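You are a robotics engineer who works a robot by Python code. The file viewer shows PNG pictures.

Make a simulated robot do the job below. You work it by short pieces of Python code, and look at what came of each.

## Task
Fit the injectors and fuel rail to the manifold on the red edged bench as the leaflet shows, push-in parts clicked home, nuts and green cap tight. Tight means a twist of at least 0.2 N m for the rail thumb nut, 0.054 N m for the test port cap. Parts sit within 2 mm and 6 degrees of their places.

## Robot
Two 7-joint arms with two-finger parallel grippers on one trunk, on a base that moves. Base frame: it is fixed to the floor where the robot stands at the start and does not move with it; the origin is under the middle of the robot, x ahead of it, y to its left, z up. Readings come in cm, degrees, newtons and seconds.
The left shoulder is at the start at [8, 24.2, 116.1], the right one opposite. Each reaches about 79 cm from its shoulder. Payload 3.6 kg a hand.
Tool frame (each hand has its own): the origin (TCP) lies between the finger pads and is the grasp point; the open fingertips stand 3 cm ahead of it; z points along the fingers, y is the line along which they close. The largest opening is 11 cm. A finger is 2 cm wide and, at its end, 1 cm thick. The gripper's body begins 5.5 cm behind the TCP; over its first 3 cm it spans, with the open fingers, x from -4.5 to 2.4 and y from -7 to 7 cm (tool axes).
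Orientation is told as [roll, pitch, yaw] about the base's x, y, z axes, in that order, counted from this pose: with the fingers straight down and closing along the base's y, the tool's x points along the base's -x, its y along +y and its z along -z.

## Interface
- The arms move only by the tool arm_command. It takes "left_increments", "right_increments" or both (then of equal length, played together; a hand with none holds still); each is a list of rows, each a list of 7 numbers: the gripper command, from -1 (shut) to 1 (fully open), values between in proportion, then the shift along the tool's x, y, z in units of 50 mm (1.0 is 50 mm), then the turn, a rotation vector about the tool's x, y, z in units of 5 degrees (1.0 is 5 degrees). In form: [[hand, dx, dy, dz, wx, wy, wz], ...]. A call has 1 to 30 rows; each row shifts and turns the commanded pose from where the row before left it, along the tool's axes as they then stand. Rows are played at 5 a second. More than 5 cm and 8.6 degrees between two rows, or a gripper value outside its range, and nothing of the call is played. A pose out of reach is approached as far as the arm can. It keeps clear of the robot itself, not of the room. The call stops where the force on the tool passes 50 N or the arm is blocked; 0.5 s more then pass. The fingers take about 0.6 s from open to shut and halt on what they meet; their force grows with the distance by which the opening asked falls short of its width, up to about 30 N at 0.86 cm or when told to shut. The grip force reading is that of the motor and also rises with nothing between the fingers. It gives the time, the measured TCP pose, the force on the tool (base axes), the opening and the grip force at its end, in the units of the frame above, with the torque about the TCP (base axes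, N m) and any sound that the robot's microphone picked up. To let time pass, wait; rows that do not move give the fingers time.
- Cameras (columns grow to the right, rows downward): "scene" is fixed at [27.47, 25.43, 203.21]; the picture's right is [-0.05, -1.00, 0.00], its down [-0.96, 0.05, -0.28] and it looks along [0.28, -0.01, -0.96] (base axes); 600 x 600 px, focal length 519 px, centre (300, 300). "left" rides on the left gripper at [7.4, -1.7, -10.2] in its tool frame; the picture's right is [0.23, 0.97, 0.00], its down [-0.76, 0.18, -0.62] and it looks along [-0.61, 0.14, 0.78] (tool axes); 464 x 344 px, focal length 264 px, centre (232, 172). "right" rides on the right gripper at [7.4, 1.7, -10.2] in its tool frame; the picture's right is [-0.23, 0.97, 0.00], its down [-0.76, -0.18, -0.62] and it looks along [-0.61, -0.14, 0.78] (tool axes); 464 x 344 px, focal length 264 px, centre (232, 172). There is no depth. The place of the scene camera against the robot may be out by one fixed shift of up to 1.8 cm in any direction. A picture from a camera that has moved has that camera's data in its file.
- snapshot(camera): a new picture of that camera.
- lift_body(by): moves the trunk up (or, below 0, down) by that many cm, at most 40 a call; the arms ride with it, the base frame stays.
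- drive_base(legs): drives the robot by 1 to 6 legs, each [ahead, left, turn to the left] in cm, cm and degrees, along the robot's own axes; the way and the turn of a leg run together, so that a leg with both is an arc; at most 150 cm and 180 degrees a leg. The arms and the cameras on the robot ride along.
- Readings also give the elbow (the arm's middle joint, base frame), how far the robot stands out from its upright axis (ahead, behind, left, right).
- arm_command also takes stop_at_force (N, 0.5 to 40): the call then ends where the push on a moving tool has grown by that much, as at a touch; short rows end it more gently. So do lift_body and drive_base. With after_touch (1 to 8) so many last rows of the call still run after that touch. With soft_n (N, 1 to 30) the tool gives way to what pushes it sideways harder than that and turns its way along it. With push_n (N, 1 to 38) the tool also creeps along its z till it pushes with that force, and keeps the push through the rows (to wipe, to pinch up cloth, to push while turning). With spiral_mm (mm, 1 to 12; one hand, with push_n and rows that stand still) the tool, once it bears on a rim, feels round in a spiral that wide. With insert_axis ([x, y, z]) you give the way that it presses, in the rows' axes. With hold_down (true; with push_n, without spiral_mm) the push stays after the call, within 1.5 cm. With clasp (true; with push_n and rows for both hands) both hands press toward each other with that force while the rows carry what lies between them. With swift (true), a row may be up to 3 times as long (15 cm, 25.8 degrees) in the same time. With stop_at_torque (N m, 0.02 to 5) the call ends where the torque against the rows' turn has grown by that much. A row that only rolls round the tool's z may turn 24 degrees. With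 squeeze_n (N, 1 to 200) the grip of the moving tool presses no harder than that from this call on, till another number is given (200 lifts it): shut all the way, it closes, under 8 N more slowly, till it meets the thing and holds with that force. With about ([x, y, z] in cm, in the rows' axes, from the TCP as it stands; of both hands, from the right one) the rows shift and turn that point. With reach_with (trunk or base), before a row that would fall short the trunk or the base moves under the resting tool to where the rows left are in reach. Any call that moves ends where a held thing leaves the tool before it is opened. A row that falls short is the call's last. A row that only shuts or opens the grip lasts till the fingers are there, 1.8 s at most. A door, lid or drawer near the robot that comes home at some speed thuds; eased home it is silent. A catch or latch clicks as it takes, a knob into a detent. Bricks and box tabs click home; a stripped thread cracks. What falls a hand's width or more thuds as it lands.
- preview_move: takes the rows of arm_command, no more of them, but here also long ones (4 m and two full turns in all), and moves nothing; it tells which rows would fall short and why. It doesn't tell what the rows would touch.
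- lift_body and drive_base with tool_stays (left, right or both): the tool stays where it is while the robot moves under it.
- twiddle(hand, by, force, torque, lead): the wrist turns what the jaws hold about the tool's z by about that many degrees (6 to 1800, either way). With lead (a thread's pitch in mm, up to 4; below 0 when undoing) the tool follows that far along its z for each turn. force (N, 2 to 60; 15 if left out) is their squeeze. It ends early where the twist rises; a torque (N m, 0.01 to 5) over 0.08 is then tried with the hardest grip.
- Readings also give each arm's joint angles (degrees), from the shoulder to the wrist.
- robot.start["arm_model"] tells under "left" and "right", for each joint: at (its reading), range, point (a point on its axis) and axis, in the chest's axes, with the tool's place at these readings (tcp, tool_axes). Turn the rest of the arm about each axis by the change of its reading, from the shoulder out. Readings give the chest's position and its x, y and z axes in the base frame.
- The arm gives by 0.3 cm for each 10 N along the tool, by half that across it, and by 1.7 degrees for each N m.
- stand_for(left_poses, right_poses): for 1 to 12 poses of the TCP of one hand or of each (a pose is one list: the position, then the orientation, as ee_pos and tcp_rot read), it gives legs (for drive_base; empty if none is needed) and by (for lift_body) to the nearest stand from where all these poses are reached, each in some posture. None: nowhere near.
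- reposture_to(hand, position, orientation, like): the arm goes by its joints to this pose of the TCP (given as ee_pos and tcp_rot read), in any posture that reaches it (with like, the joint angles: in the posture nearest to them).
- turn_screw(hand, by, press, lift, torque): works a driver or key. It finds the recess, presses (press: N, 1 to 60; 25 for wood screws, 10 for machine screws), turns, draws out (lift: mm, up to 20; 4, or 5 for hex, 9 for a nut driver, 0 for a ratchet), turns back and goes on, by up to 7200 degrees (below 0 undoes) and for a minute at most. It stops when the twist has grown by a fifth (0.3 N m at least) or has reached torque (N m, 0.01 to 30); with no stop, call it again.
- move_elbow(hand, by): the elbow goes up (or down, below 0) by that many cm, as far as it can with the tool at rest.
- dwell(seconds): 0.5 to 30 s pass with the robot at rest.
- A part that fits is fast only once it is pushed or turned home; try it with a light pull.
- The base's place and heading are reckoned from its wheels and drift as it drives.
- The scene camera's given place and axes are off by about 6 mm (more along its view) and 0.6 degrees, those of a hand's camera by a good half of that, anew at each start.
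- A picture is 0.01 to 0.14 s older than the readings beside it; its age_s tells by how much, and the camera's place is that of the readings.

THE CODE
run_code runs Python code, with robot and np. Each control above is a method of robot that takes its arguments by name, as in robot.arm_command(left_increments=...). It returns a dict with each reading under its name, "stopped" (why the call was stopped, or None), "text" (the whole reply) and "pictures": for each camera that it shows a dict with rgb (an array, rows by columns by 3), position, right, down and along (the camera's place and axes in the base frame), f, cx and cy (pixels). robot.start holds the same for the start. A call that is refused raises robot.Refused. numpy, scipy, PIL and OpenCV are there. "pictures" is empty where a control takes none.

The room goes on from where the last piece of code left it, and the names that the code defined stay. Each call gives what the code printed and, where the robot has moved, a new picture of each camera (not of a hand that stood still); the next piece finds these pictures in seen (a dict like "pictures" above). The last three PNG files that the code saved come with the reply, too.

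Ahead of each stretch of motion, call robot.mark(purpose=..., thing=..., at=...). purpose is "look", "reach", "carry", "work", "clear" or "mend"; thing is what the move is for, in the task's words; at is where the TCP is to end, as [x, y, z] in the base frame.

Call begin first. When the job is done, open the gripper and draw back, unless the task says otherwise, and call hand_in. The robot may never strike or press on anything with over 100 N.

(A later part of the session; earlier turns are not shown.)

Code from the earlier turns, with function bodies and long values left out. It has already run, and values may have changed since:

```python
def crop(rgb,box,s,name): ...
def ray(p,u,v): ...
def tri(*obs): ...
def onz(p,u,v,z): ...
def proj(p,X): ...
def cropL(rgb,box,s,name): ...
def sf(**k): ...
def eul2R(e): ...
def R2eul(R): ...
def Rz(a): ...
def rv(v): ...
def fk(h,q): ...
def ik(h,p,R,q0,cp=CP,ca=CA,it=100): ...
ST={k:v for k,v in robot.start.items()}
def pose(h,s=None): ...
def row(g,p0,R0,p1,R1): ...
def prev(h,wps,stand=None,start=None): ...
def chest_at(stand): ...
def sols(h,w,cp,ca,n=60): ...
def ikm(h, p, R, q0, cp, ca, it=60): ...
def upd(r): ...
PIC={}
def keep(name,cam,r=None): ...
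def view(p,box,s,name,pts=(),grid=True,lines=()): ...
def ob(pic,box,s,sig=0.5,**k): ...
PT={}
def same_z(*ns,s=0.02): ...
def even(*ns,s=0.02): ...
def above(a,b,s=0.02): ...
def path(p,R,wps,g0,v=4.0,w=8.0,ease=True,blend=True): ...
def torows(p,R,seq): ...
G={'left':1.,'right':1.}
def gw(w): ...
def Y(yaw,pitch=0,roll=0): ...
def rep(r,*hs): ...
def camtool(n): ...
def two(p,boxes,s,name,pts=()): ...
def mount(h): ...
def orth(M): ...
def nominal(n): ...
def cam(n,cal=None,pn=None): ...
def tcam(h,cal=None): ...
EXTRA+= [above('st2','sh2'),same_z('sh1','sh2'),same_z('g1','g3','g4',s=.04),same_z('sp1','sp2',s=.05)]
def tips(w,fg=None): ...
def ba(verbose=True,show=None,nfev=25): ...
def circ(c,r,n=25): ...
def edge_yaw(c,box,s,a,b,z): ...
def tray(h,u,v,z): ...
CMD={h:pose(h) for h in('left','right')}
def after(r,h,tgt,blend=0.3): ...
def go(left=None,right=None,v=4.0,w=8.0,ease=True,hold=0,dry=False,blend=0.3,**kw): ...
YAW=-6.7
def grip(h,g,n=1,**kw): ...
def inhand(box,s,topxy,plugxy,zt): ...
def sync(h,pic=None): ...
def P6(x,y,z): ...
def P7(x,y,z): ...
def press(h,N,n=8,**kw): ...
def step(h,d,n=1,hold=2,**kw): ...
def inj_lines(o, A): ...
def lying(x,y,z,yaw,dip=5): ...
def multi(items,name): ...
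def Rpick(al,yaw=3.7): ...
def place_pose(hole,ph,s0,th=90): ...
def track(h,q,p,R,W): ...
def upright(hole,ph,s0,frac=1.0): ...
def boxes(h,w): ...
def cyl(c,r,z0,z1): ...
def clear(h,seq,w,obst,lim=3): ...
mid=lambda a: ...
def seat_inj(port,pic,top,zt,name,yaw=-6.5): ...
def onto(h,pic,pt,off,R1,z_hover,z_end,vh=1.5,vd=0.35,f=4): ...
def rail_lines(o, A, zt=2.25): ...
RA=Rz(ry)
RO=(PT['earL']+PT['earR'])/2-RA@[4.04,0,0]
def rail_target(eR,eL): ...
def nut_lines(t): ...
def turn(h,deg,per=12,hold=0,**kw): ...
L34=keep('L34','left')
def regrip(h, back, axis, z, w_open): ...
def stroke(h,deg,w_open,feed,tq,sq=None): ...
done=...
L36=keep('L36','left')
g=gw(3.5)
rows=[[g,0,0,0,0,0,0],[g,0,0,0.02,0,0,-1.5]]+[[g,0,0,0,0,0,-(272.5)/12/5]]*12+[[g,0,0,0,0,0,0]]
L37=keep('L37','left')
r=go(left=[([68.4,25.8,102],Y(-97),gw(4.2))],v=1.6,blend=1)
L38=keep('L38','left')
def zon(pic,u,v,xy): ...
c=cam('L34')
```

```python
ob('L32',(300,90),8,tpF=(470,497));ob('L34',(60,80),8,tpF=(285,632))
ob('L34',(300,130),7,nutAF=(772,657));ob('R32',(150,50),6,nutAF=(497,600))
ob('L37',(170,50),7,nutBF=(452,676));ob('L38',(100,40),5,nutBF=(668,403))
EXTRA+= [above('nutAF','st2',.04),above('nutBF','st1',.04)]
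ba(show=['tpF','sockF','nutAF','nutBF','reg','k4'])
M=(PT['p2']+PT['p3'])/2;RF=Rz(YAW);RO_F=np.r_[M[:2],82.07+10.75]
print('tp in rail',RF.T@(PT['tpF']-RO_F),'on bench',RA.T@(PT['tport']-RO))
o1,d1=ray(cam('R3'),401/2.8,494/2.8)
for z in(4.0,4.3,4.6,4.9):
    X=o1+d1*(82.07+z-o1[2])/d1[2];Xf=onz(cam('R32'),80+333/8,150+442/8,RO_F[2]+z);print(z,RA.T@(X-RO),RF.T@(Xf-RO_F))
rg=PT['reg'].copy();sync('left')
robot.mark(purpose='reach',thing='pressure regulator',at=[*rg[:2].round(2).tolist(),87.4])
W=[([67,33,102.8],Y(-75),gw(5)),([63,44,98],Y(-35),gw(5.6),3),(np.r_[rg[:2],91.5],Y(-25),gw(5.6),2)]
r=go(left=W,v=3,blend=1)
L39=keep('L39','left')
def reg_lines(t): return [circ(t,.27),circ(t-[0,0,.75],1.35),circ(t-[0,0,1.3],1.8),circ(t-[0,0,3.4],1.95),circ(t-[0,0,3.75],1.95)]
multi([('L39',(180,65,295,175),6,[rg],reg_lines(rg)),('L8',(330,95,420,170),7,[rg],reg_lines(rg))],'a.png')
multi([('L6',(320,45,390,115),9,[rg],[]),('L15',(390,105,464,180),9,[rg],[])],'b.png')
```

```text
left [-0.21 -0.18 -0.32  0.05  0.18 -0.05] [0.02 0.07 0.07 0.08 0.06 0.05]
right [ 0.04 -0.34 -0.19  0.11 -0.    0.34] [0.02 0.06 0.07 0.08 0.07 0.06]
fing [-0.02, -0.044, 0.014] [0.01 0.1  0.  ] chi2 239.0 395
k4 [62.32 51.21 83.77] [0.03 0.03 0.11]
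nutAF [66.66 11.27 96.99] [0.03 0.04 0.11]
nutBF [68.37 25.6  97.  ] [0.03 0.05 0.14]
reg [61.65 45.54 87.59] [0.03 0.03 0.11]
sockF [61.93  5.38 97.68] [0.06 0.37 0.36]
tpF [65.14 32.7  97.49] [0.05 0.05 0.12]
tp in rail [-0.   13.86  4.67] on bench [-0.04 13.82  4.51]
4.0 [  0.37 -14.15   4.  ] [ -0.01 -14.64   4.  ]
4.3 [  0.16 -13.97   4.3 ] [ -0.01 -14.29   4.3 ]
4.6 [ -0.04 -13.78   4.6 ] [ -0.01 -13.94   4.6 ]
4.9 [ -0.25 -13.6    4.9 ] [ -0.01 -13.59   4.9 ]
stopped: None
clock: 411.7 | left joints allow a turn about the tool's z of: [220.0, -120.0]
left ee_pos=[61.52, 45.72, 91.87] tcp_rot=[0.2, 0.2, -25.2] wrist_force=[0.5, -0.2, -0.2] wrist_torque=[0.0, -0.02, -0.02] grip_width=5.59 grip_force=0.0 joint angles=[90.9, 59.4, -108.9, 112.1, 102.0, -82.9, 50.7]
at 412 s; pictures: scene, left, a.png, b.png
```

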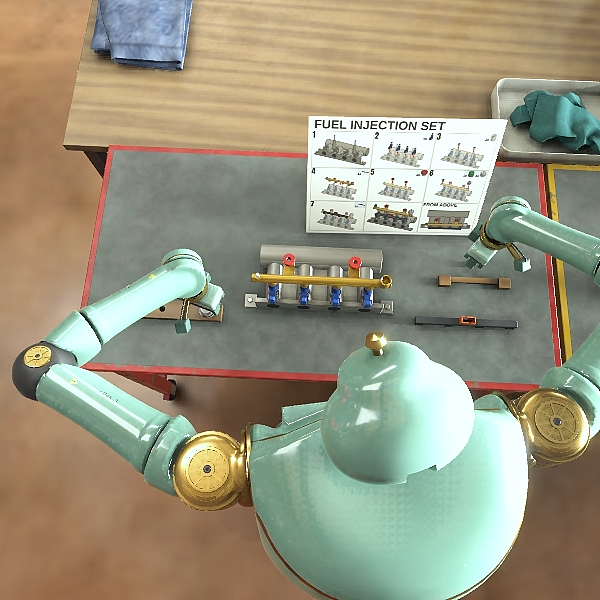

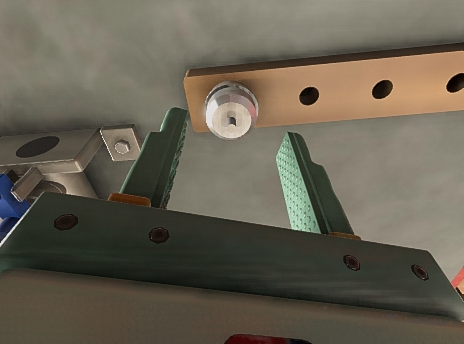

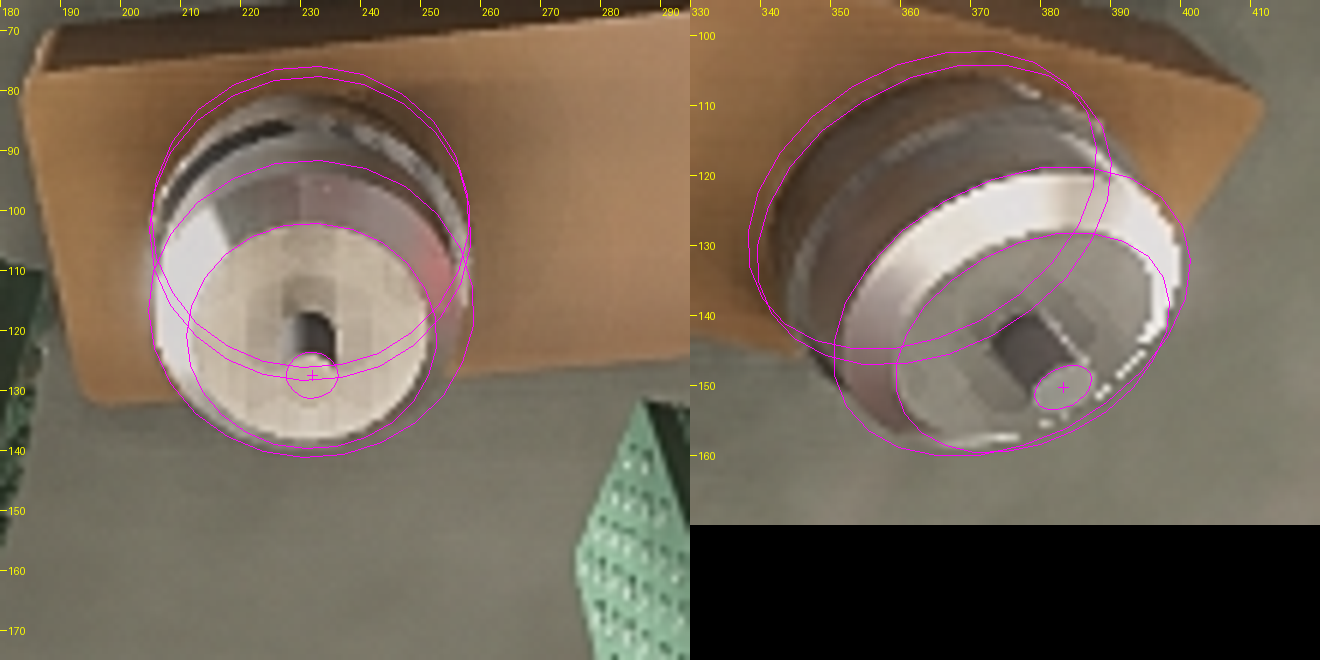

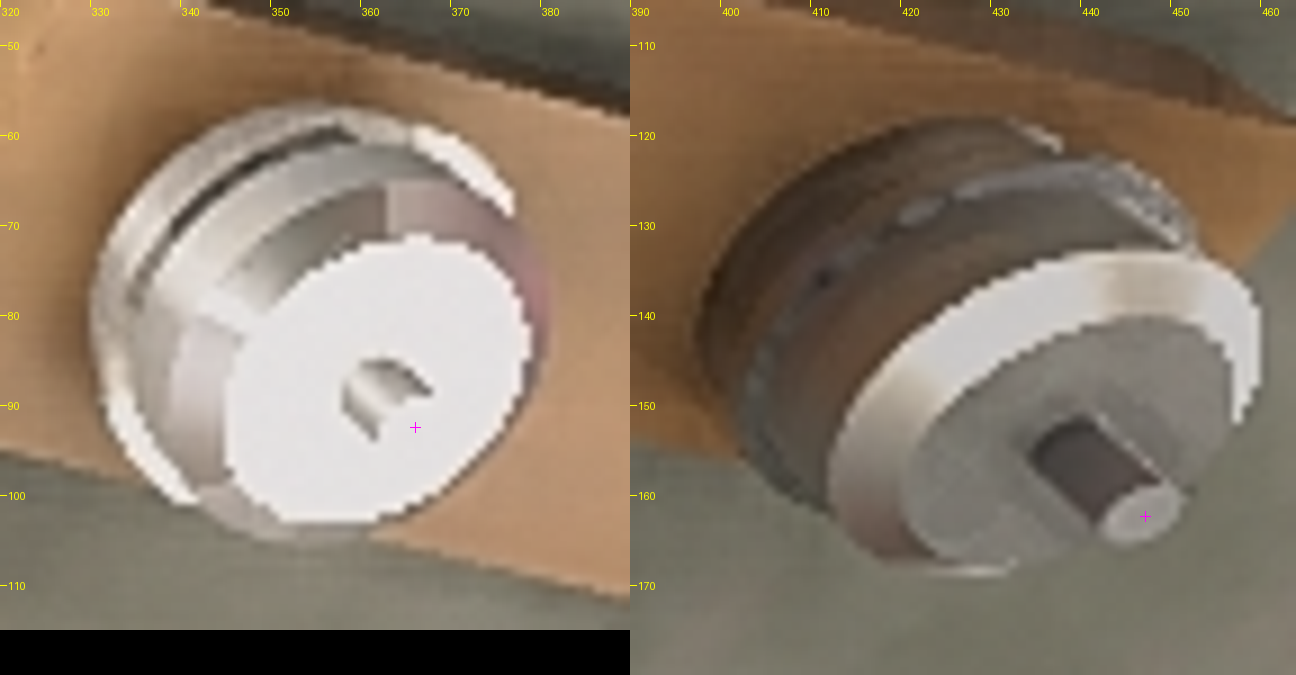

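```python
ob('L39',(180,65),6,reg=(310,374));ob('L15',(390,105),9,reg=(1140-630,515))
ba(verbose=False);rg=PT['reg'].copy();print(rg)
def reg_lines(t): return [circ(t-[0,0,.8],1.32),circ(t-[0,0,1.3],1.72),circ(t-[0,0,2.45],1.87),circ(t-[0,0,3.8],1.72)]
multi([('L15',(390,105,464,180),9,[rg],reg_lines(rg)),('L8',(335,95,410,170),9,[rg],reg_lines(rg))],'a.png')
multi([('L39',(195,70,270,145),9,[rg],reg_lines(rg)),('L6',(320,45,390,115),9,[rg],reg_lines(rg))],'b.png')
```

```text
[61.65 45.54 87.56]
at 412 s; pictures: a.png, b.png
```

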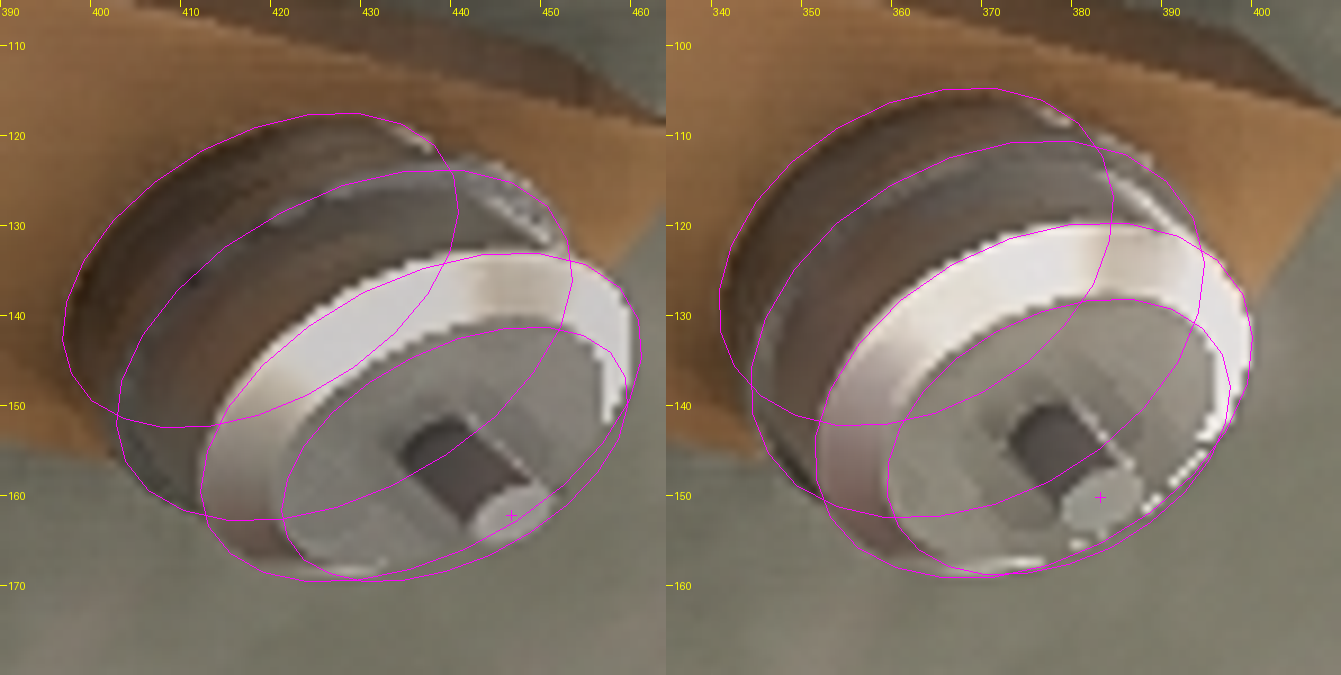

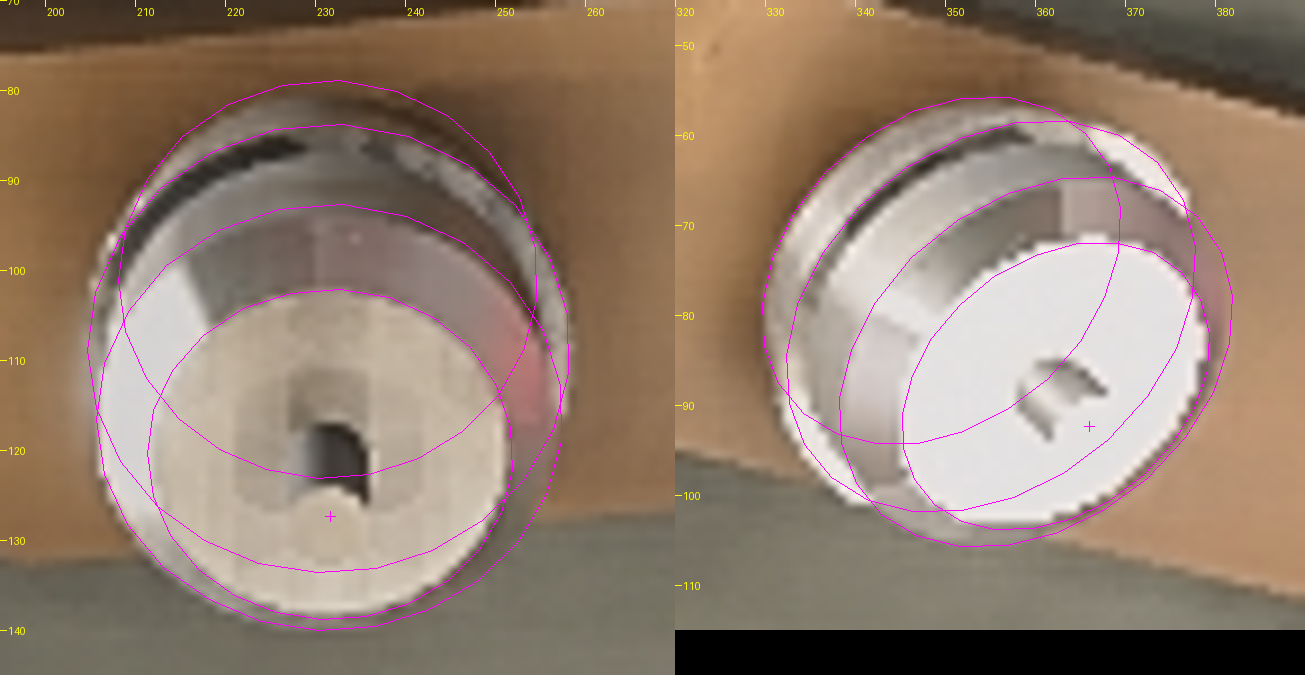

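```python
import inspect
print(pose('left'), pose('right'))
print(G, CMD)
print({k:np.round(v,2).tolist() for k,v in PT.items()})
keep('L40','left'); keep('S40','scene')
from PIL import Image
Image.fromarray(PIC['L40']['rgb']).resize((928,688),Image.LANCZOS).save('a.png')
Image.fromarray(PIC['S40']['rgb']).resize((1200,1200),Image.LANCZOS).save('b.png')
```

```text
(array([61.52, 45.72, 91.87]), array([[-0.9 ,  0.43, -0.  ],
       [ 0.43,  0.9 ,  0.  ],
       [ 0.  ,  0.  , -1.  ]])) (array([ 69.81, -18.99,  88.47]), array([[-0.71, -0.7 , -0.  ],
       [-0.7 ,  0.71,  0.  ],
       [ 0.  ,  0.  , -1.  ]]))
{'left': 0.018181818181818077, 'right': -0.4181818181818181} {'left': (array([61.52, 45.72, 91.87]), array([[-0.9 ,  0.43, -0.  ],
       [ 0.43,  0.9 ,  0.  ],
       [ 0.  ,  0.  , -1.  ]])), 'right': (array([ 69.84, -19.02,  88.46]), array([[-0.71, -0.7 , -0.  ],
       [-0.7 ,  0.71,  0.  ],
       [ 0.  ,  0.01, -1.  ]]))}
{'boltL': [63.9, 35.51, 83.26], 'boltR': [60.02, 2.7, 83.24], 'cap': [69.68, -19.02, 83.73], 'earL': [65.51, -11.78, 83.99], 'earR': [63.83, -26.05, 83.98], 'h1': [61.64, 30.02, 84.66], 'h2': [60.79, 22.88, 84.66], 'h3': [59.95, 15.73, 84.66], 'h4': [59.11, 8.59, 84.66], 'i1': [64.13, 66.7, 89.31], 'i2': [63.51, 61.52, 89.3], 'i3': [62.92, 56.33, 89.31], 'i4': [62.32, 51.22, 89.32], 'nutA': [49.8, 13.54, 84.24], 'nutB': [72.69, 43.55, 84.22], 'orange': [54.79, -15.1, 85.75], 'p1': [64.79, 29.65, 88.17], 'p2': [63.94, 22.5, 88.17], 'p3': [63.1, 15.36, 88.17], 'p4': [62.26, 8.22, 88.17], 'reg': [61.65, 45.54, 87.56], 'sh1': [68.34, 25.59, 91.98], 'sp2': [76.71, -35.13, 84.33], 'st1': [68.35, 25.6, 96.05], 'st2': [66.66, 11.3, 96.04], 'tport': [62.21, -4.75, 86.58], 'g1': [60.86, 67.06, 86.93], 'g3': [66.23, 55.99, 86.92], 'g4': [59.06, 51.56,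 86.93], 'sh2': [66.66, 11.31, 91.98], 'sock': [59.28, -32.45, 86.21], 'sp1': [48.64, -19.95, 84.32], 'g2': [66.86, 61.12, 86.92], 'k4': [62.32, 51.21, 83.77], 'nutB2': [73.02, 44.28, 84.21], 'k3': [62.94, 56.35, 83.76], 't2': [63.93, 22.5, 93.75], 'u2': [60.67, 22.93, 91.36], 't4': [62.27, 8.22, 93.75], 't3': [63.07, 15.37, 93.76], 't1': [64.79, 29.64, 93.74], 'sockF': [61.93, 5.38, 97.68], 'nutAF': [66.66, 11.27, 96.99], 'nutBF': [68.37, 25.6, 96.99], 'tpF': [65.14, 32.7, 97.48]}
at 412 s; pictures: a.png, b.png
```

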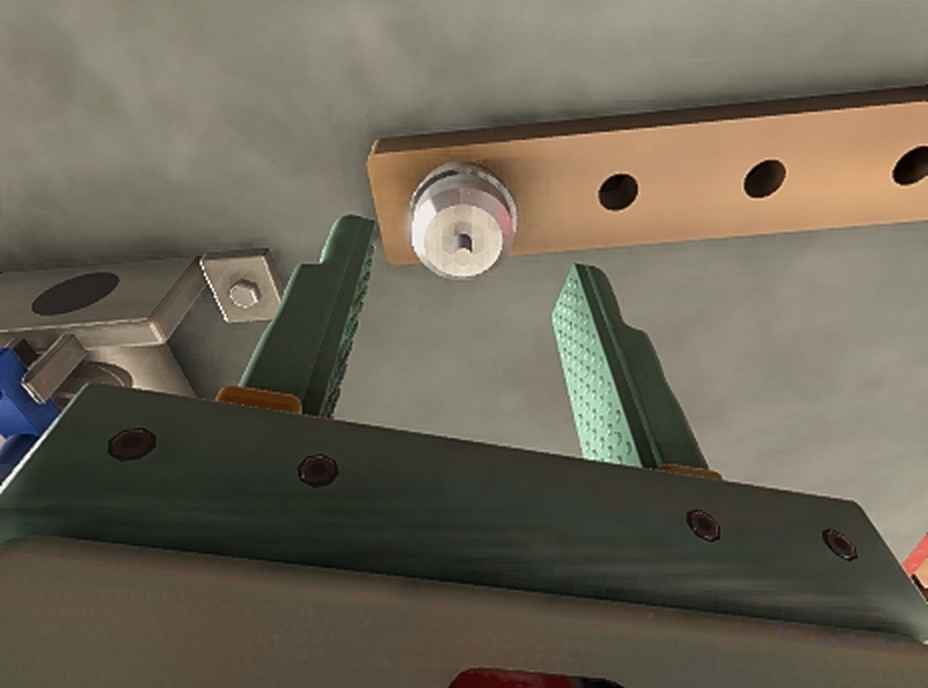

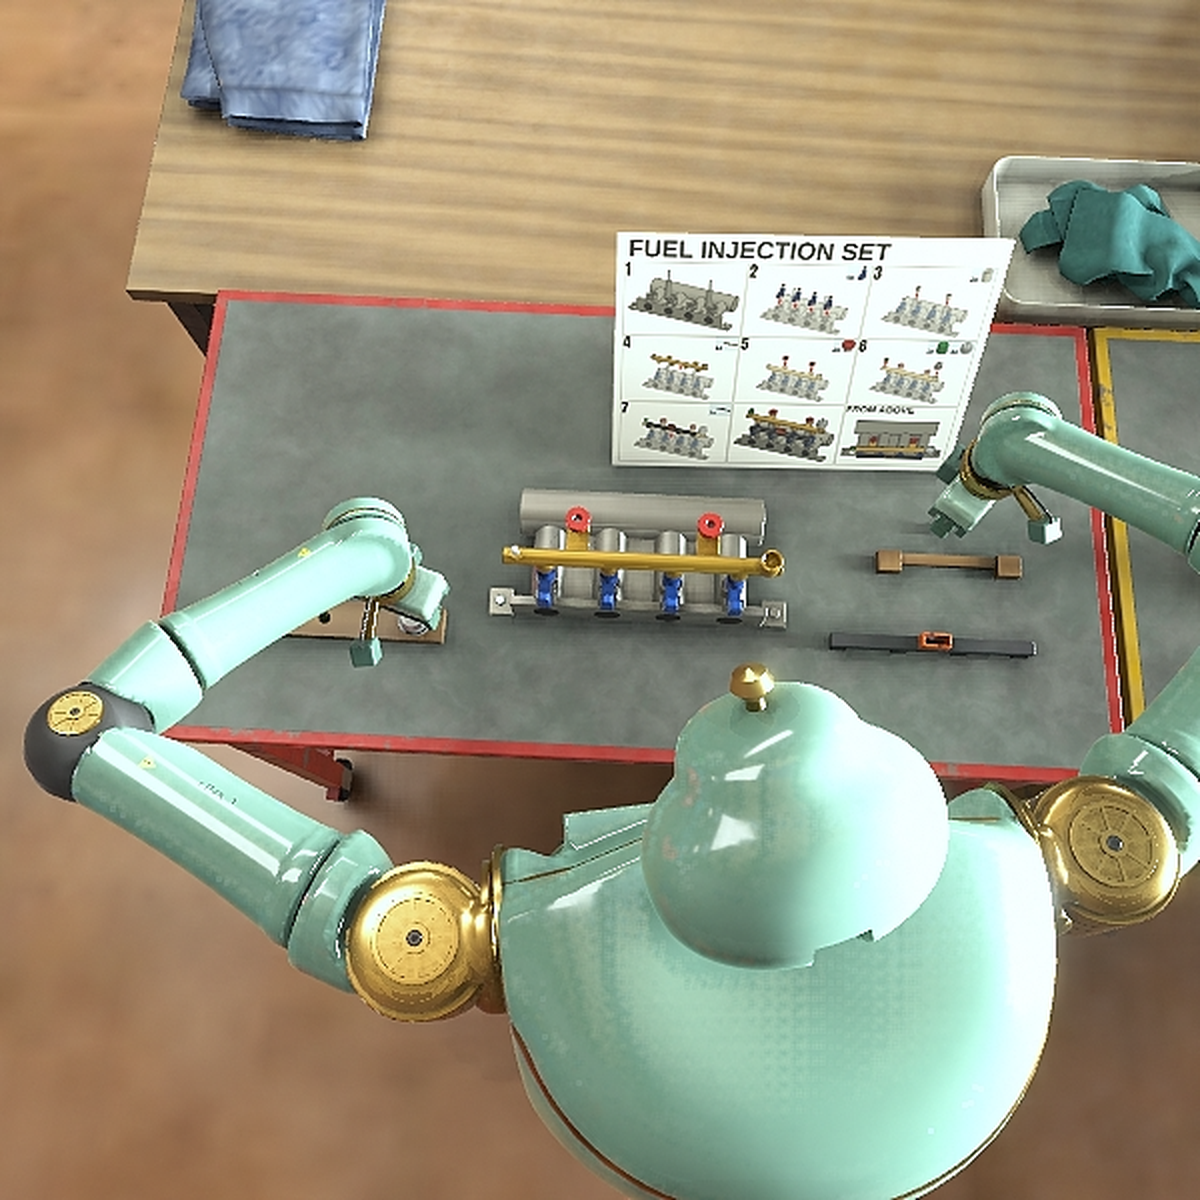

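```python
print(ST.keys())
print(sync('left','L39'))
for yw in (-25,-35,-45):
    print(yw)
    go(left=[(np.array([61.65,45.54,88.3]),Y(-25),gw(5.6)),(np.array([61.65,45.54,100]),Y(-25),gw(5.6)),(np.array([61.0,38,105.5]),Y(-25),gw(5.6)),(np.array([61.9,5.2,105.5]),Y(yw),gw(5.6)),(np.array([61.9,5.2,101.5]),Y(yw),gw(5.6))],v=5,dry=True)
```

```text
dict_keys(['stopped', 'text', 'clock', 'left_ee_pos', 'left_tcp_rot', 'left_wrist_force', 'left_wrist_torque', 'left_grip_width', 'left_grip_force', 'left_joint angles', 'left_elbow', 'right_ee_pos', 'right_tcp_rot', 'right_wrist_force', 'right_wrist_torque', 'right_grip_width', 'right_grip_force', 'right_joint angles', 'right_elbow', 'trunk travel left (down, up)', 'robot x, y, heading', 'stands out', 'chest position', 'chest axes', 'pictures', 'arm_model', "right joints allow a turn about the tool's z of", "left joints allow a turn about the tool's z of", 'left_mean force', 'right_mean force', 'stopped in row 7 (left hand)', 'heard', 'stopped in row 6 (left hand)', 'stopped in row 6 (right hand)', 'stopped in row 12 (right hand)', 'stopped in row 15 (right hand)', 'stopped in row 4 (right hand)', 'the right tool went since the first touch', 'stopped in row 3 (right hand)', 'fingers rolled', 'strokes', 'stopped in row 8 (left hand)'])
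[61.52 45.72 91.85]
-25
14 every row is in reach
-35
14 every row is in reach
-45
14 every row is in reach
at 412 s; pictures: scene
```

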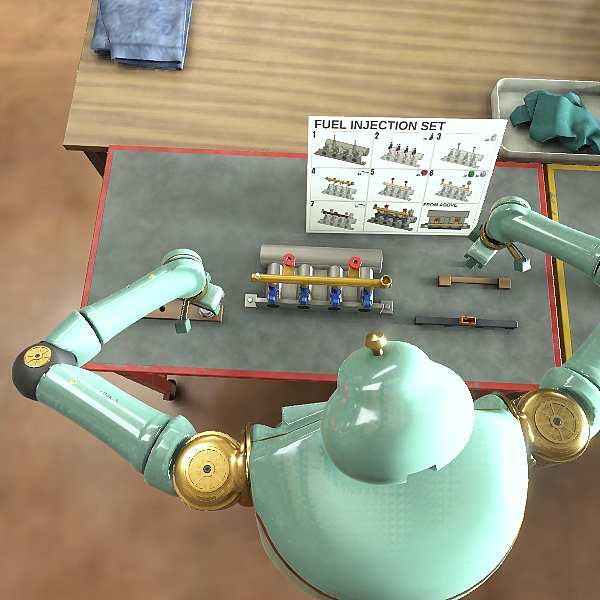

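```python
tgt=np.array([61.65,45.54,88.25])
robot.mark(purpose='reach',thing='pressure regulator',at=tgt.tolist())
r=go(left=[(tgt,Y(-25),gw(4.8))],v=1.2,hold=1,blend=0.5)
keep('L41','left')
print(sync('left','L41'))
multi([('L41',(150,60,330,220),5,[PT['reg']],reg_lines(PT['reg']))],'a.png')
```

```text
stopped: None
clock: 413.0 | left joints allow a turn about the tool's z of: [220.0, -120.0]
left ee_pos=[61.6, 45.46, 88.17] tcp_rot=[-0.2, 0.4, -24.7] wrist_force=[0.1, 0.2, 0.2] wrist_torque=[0.01, 0.0, 0.05] grip_width=4.85 grip_force=0.1 joint angles=[85.8, 57.0, -109.0, 107.9, 97.6, -77.9, 48.9]
[61.72 45.5  88.18]
at 413 s; pictures: scene, left, a.png
```

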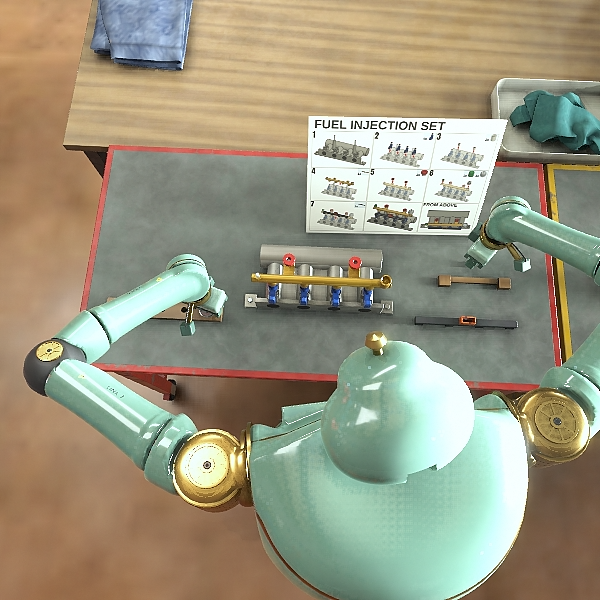

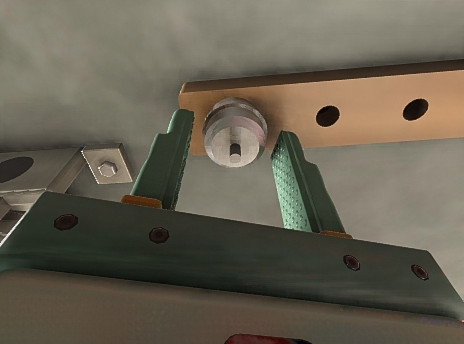

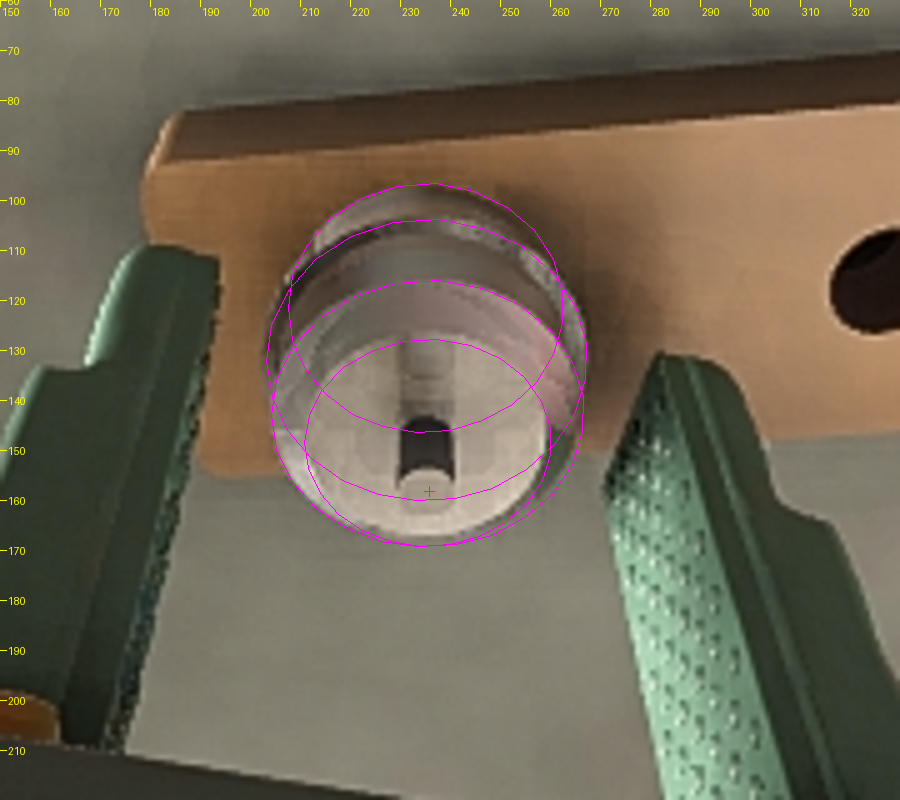

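```python
r=grip('left',-1,n=2)
keep('L42','left')
print(sync('left','L42'))
multi([('L42',(170,70,310,200),7,[PT['reg']],reg_lines(PT['reg']))],'a.png')
```

```text
stopped: None
clock: 413.8 | left joints allow a turn about the tool's z of: [220.0, -120.0]
left ee_pos=[61.56, 45.47, 88.22] tcp_rot=[-0.3, 0.2, -24.8] wrist_force=[-0.7, -0.2, 2.0] wrist_torque=[-0.03, 0.04, 0.03] grip_width=3.3 grip_force=30.0 joint angles=[85.8, 57.0, -109.0, 107.9, 97.7, -78.0, 48.9]
[61.66 45.48 88.26]
at 414 s; pictures: scene, left, a.png
```

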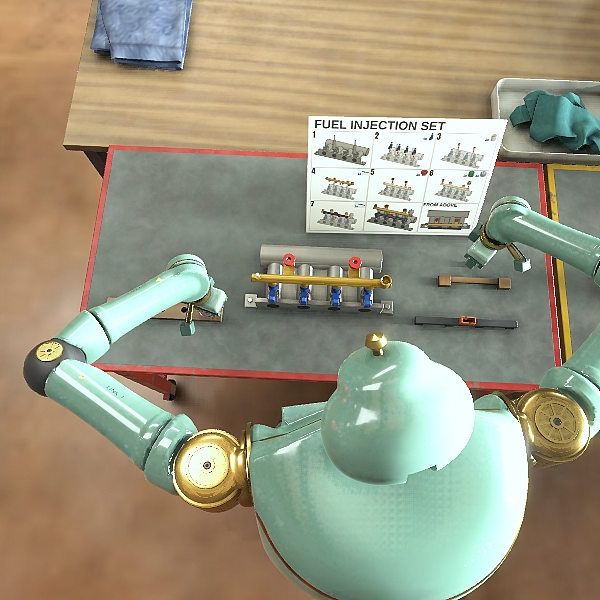

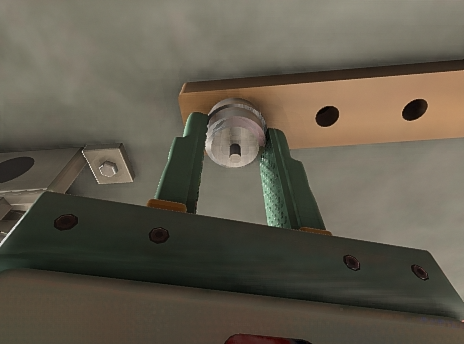

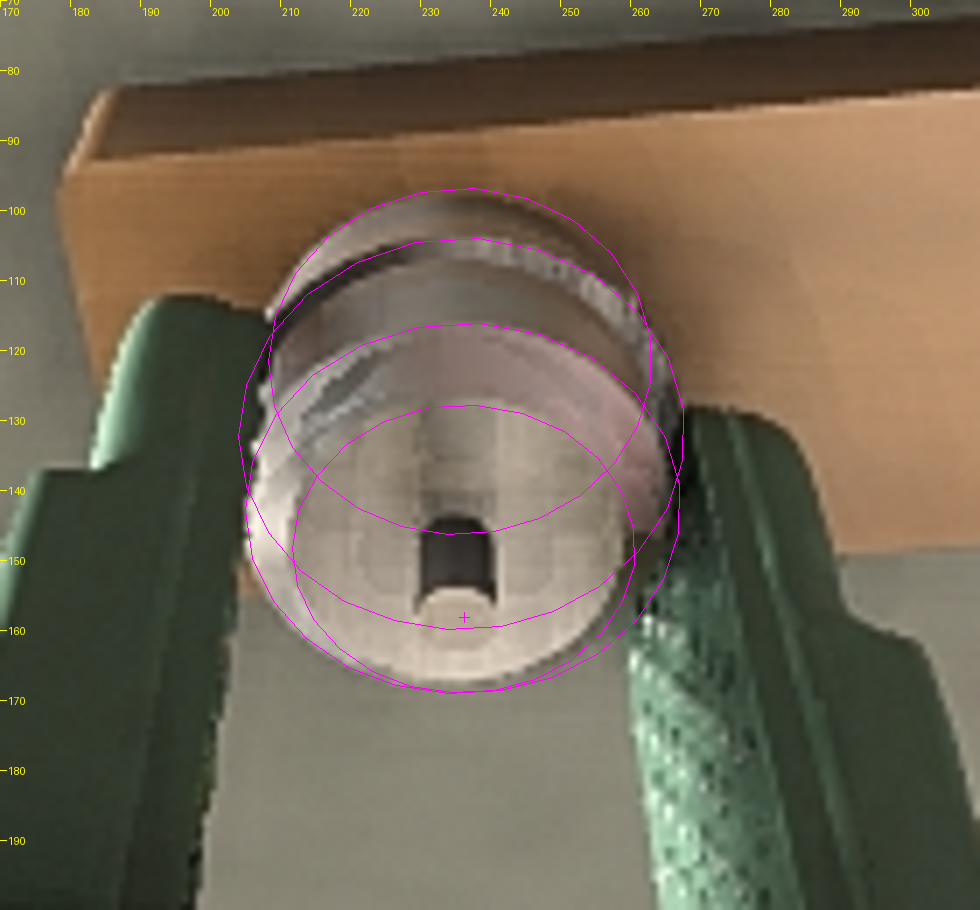

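```python
print('reg in tool',tray('left',235.0,157.9,88.24-87.56))
p,R=CMD['left']
robot.mark(purpose='carry',thing='pressure regulator',at=[61.9,5.2,101.9])
W=[(p+[0,0,2.5],R,-1,1.2),(np.array([61.5,44.5,99]),Y(-25),-1,3.0),(np.array([61.3,41,103.5]),Y(-26),-1,3.2),(np.array([61.3,35,105.8]),Y(-27),-1,3.5),(np.array([61.8,9,105.8]),Y(-35),-1,3.5),(np.array([61.9,5.2,105.5]),Y(-35),-1,1.6)]
go(left=W,dry=True)
r=go(left=W,hold=1,blend=1)
keep('L43','left')
print(sync('left','L43'))
s=np.array([61.9,5.2,97.48])
multi([('L43',(170,40,310,200),6,[s],[circ(s,0.75),circ(s,1.2)])],'a.png')
```

```text
reg in tool [ 0.05 -0.03  0.68]
20 every row is in reach
stopped: None
clock: 418.2 | left joints allow a turn about the tool's z of: [290.0, -120.0]
left ee_pos=[61.79, 5.29, 105.16] tcp_rot=[0.2, 0.0, -34.8] wrist_force=[-0.1, -0.7, -1.2] wrist_torque=[-0.01, -0.02, 0.01] grip_width=3.29 grip_force=29.6 joint angles=[106.9, -7.7, -101.4, 82.8, 131.0, -94.5, 78.6]
[ 61.89   5.33 105.3 ]
at 418 s; pictures: scene, left, a.png
```

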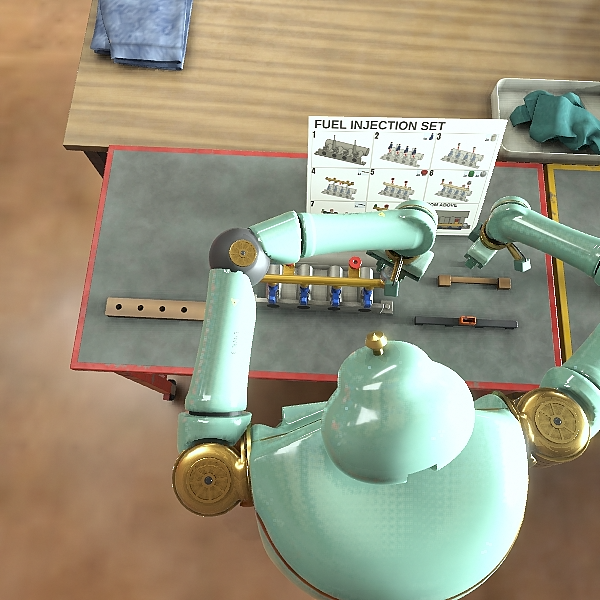

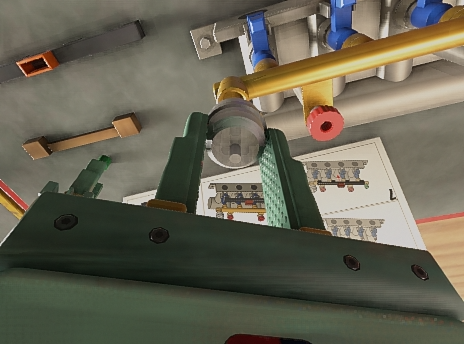

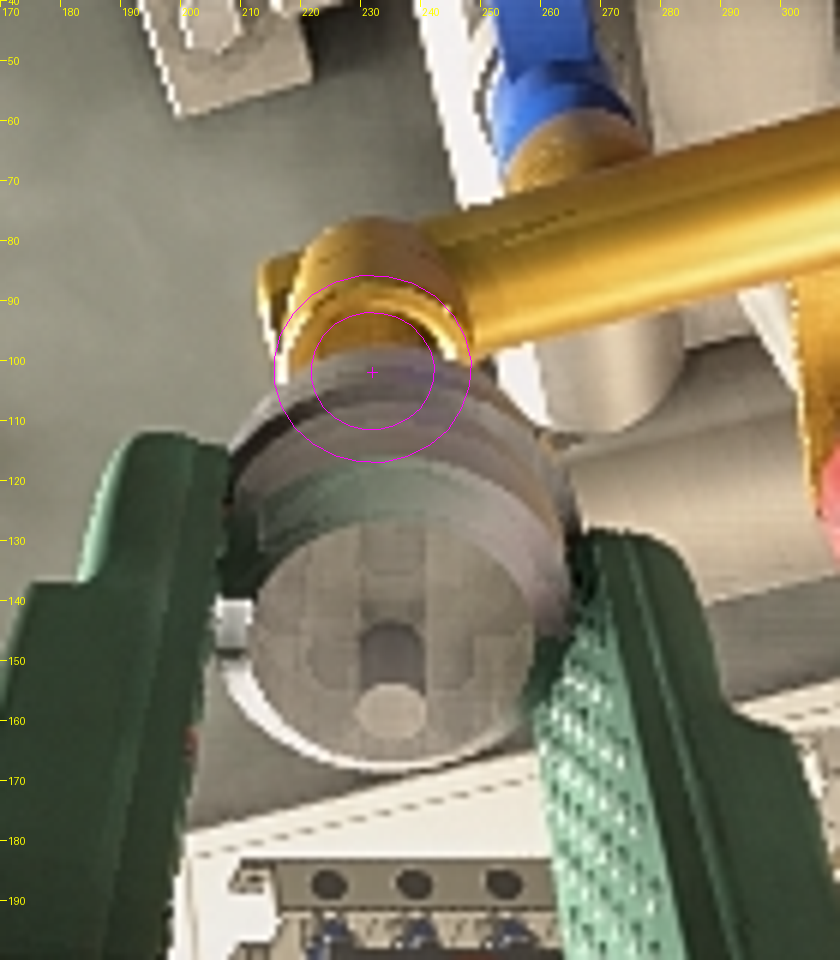

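```python
r=go(left=[(np.array([61.93,5.22,104.0]),Y(-35),-1,0.8),(np.array([61.93,5.22,101.7]),Y(-35),-1,0.4)],stop_at_force=5,blend=0.5)
keep('L44','left')
print(sync('left','L44'))
multi([('L44',(170,40,310,200),6,[s],[circ(s,0.75),circ(s,1.15)])],'a.png')
```

```text
stopped: stopped in row 7 (left hand): the force on the tool changed by as much as was asked; the commanded pose now lies on the row's line, as far along as the tool got
clock: 420.3 | left joints allow a turn about the tool's z of: [280.0, -120.0] | stopped in row 7 (left hand): the force on the tool changed by as much as was asked; the commanded pose now lies on the row's line, as far along as the tool got
left ee_pos=[61.96, 5.05, 102.68] tcp_rot=[0.2, 0.1, -35.3] wrist_force=[-0.2, -0.1, -0.1] wrist_torque=[0.03, -0.02, 0.0] grip_width=3.29 grip_force=29.4 joint angles=[103.8, -8.5, -102.8, 81.8, 127.7, -92.7, 77.4]
[ 62.02   5.06 102.74]
at 420 s; pictures: scene, left, a.png
```

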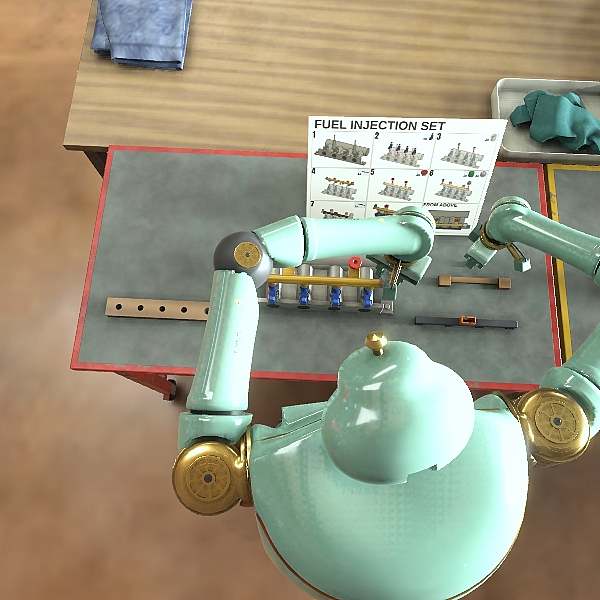

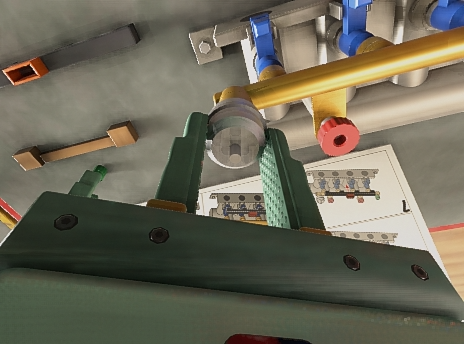

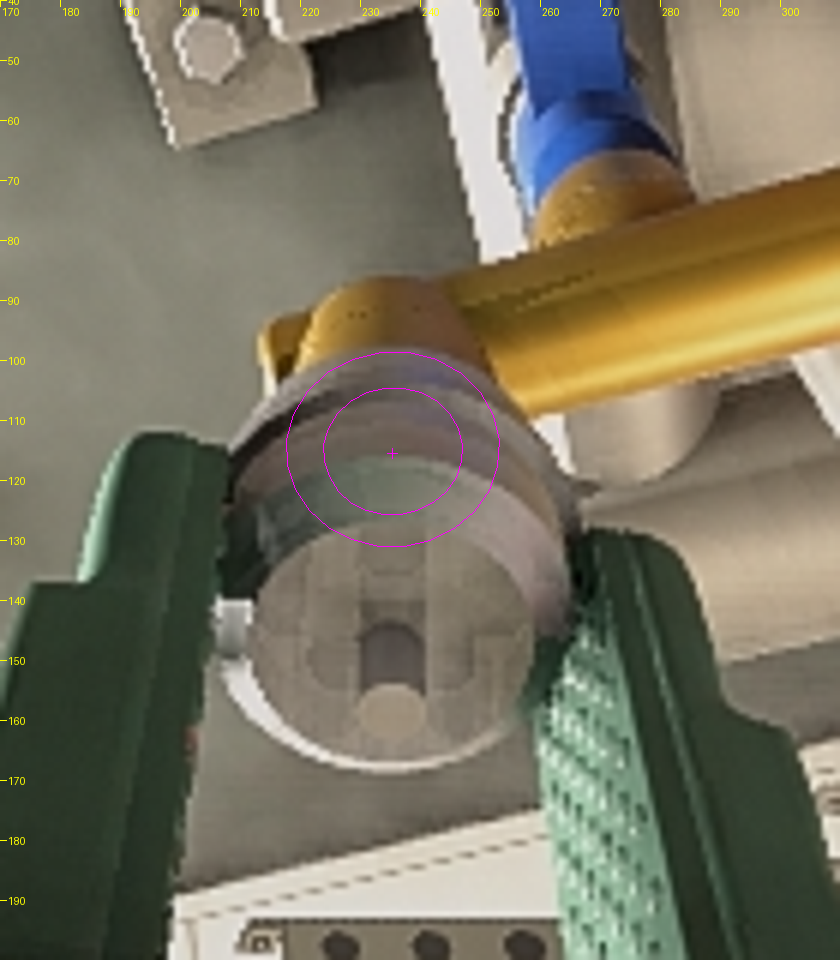

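```python
robot.mark(purpose='work',thing='pressure regulator',at=[61.93,5.2,101.9])
r=press('left',20,n=8,spiral_mm=2.5)
keep('L45','left')
print(sync('left','L45'))
multi([('L45',(170,40,310,200),6,[s],[circ(s,0.75),circ(s,1.15)])],'a.png')
```

```text
stopped: stopped in row 8 (left hand): it sank and bears again, or is held from two sides; the commanded pose is now the measured one
clock: 423.3 | left joints allow a turn about the tool's z of: [280.0, -120.0] | the left tool went since the first touch: [0.03, 0.04, -0.09] | heard: snap | stopped in row 8 (left hand): it sank and bears again, or is held from two sides; the commanded pose is now the measured one
left ee_pos=[62.0, 5.24, 101.92] tcp_rot=[0.0, 0.7, -35.3] wrist_force=[-2.1, 1.6, 0.4] wrist_torque=[0.0, 0.08, 0.01] grip_width=3.29 grip_force=30.0 joint angles=[102.9, -8.7, -103.4, 81.1, 127.4, -92.6, 76.9]
[ 62.04   5.19 101.84]
at 423 s; pictures: scene, left, a.png
```

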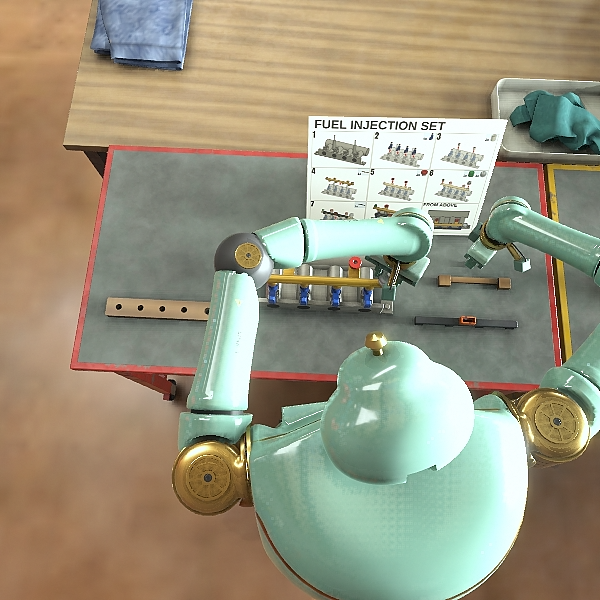

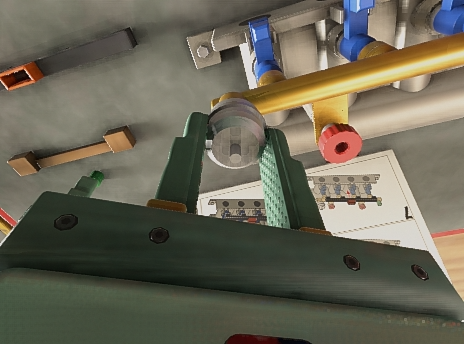

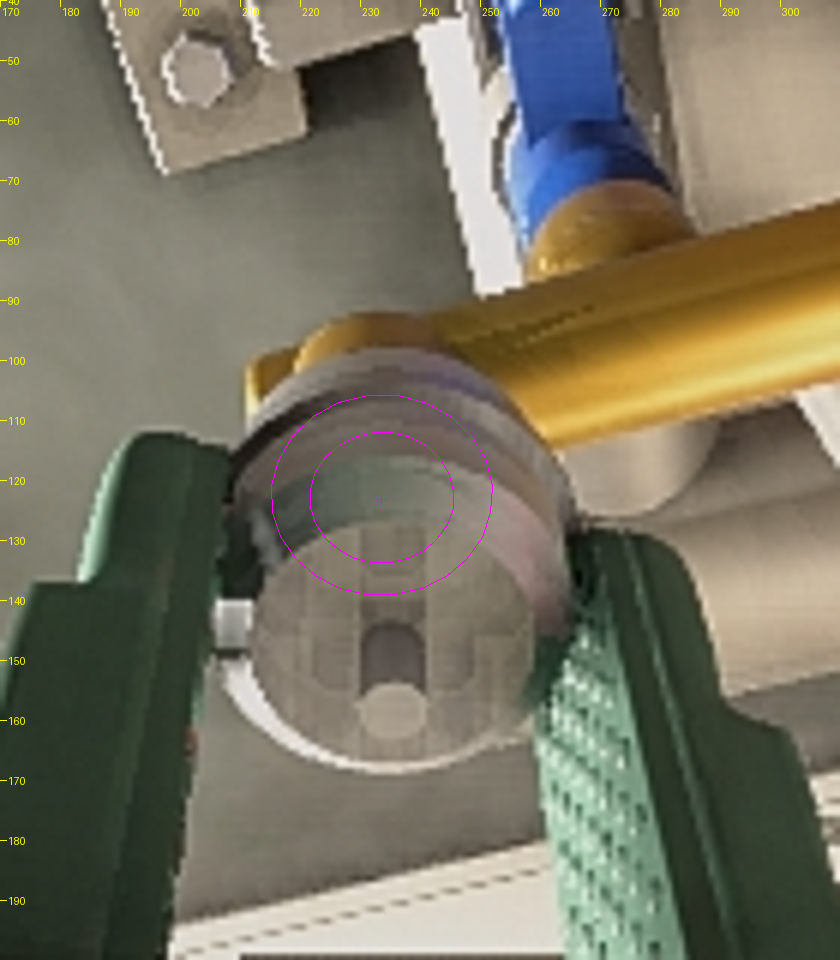

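```python
r=step('left',[0,0,-0.26],n=2,hold=3)
print(r.get('left_mean force'), r.get('heard'))
```

```text
stopped: None
clock: 424.4 | left joints allow a turn about the tool's z of: [280.0, -120.0]
left ee_pos=[62.0, 5.23, 101.92] tcp_rot=[0.1, 0.8, -35.2] wrist_force=[-4.3, 1.1, -6.7] wrist_torque=[-0.02, -0.01, 0.03] grip_width=3.29 grip_force=29.4 joint angles=[102.9, -8.7, -103.4, 81.2, 127.4, -92.6, 76.9]
[-3.2, 0.99, -6.21] None
at 424 s; pictures: scene
```

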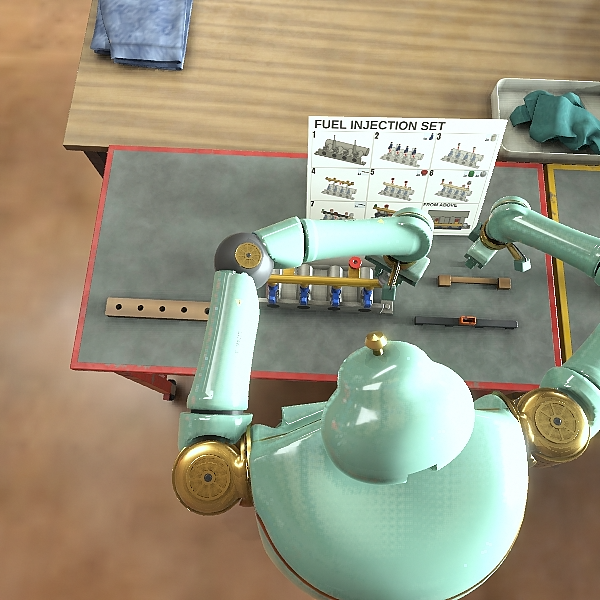

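```python
robot.mark(purpose='clear',thing='pressure regulator',at=[55,58,106])
p,R=pose('left');CMD['left']=(p,R)
r=upd(robot.arm_command(left_increments=[[gw(5.0),0,0,0.02,0,0,0],[gw(5.0),0,0,0,0,0,0]]));G['left']=gw(5.0);rep(r,'left')
CMD['left']=pose('left');p=CMD['left'][0]
print(sync('right','R34'))
WL=[(p+[0,0,4.0],Y(-35),gw(5.0),2.0),(np.array([60.5,10,108]),Y(-33),gw(5.0),3.5),(np.array([55,58,107]),Y(-10),gw(5.0),4.6)]
go(left=WL,dry=True)
r=go(left=WL,blend=1)
tgt=np.array([69.68,-19.02,85.55])
robot.mark(purpose='reach',thing='green test port cap',at=tgt.tolist())
r=go(right=[(tgt,Y(45),gw(3.0))],v=1.0,hold=1,blend=0.5)
keep('R35','right');keep('S41','scene')
print(sync('right','R35'))
c=PT['cap']
multi([('R35',(170,70,300,190),7,[c],[circ(c,0.85),circ(c-[0,0,1.66],0.85)])],'a.png')
```

```text
stopped: None
clock: 425.0 | left joints allow a turn about the tool's z of: [280.0, -120.0]
left ee_pos=[62.16, 5.13, 101.97] tcp_rot=[0.2, 0.6, -35.2] wrist_force=[-0.7, 0.4, -0.2] wrist_torque=[0.02, 0.0, 0.01] grip_width=4.98 grip_force=0.0 joint angles=[103.0, -8.9, -103.3, 80.9, 127.3, -92.7, 76.9]
[ 69.77 -19.02  88.41]
16 every row is in reach
stopped: None
clock: 428.7 | left joints allow a turn about the tool's z of: [220.0, -110.0]
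left ee_pos=[55.25, 58.24, 106.83] tcp_rot=[-0.2, 0.0, -10.1] wrist_force=[0.1, 0.5, 0.5] wrist_torque=[0.02, -0.01, 0.0] grip_width=4.98 grip_force=0.1 joint angles=[117.3, 87.3, -108.3, 119.9, 129.4, -112.5, 55.9]
stopped: None
clock: 429.7 | right joints allow a turn about the tool's z of: [160.0, -190.0]
right ee_pos=[69.65, -18.84, 85.42] tcp_rot=[0.3, 0.1, 44.8] wrist_force=[-0.2, 0.2, 0.5] wrist_torque=[0.01, -0.04, 0.0] grip_width=3.07 grip_force=0.0 joint angles=[84.3, 56.5, -110.3, 91.1, 102.0, -71.1, 15.8]
[ 69.63 -18.9   85.44]
at 430 s; pictures: scene, right, left, a.png
```

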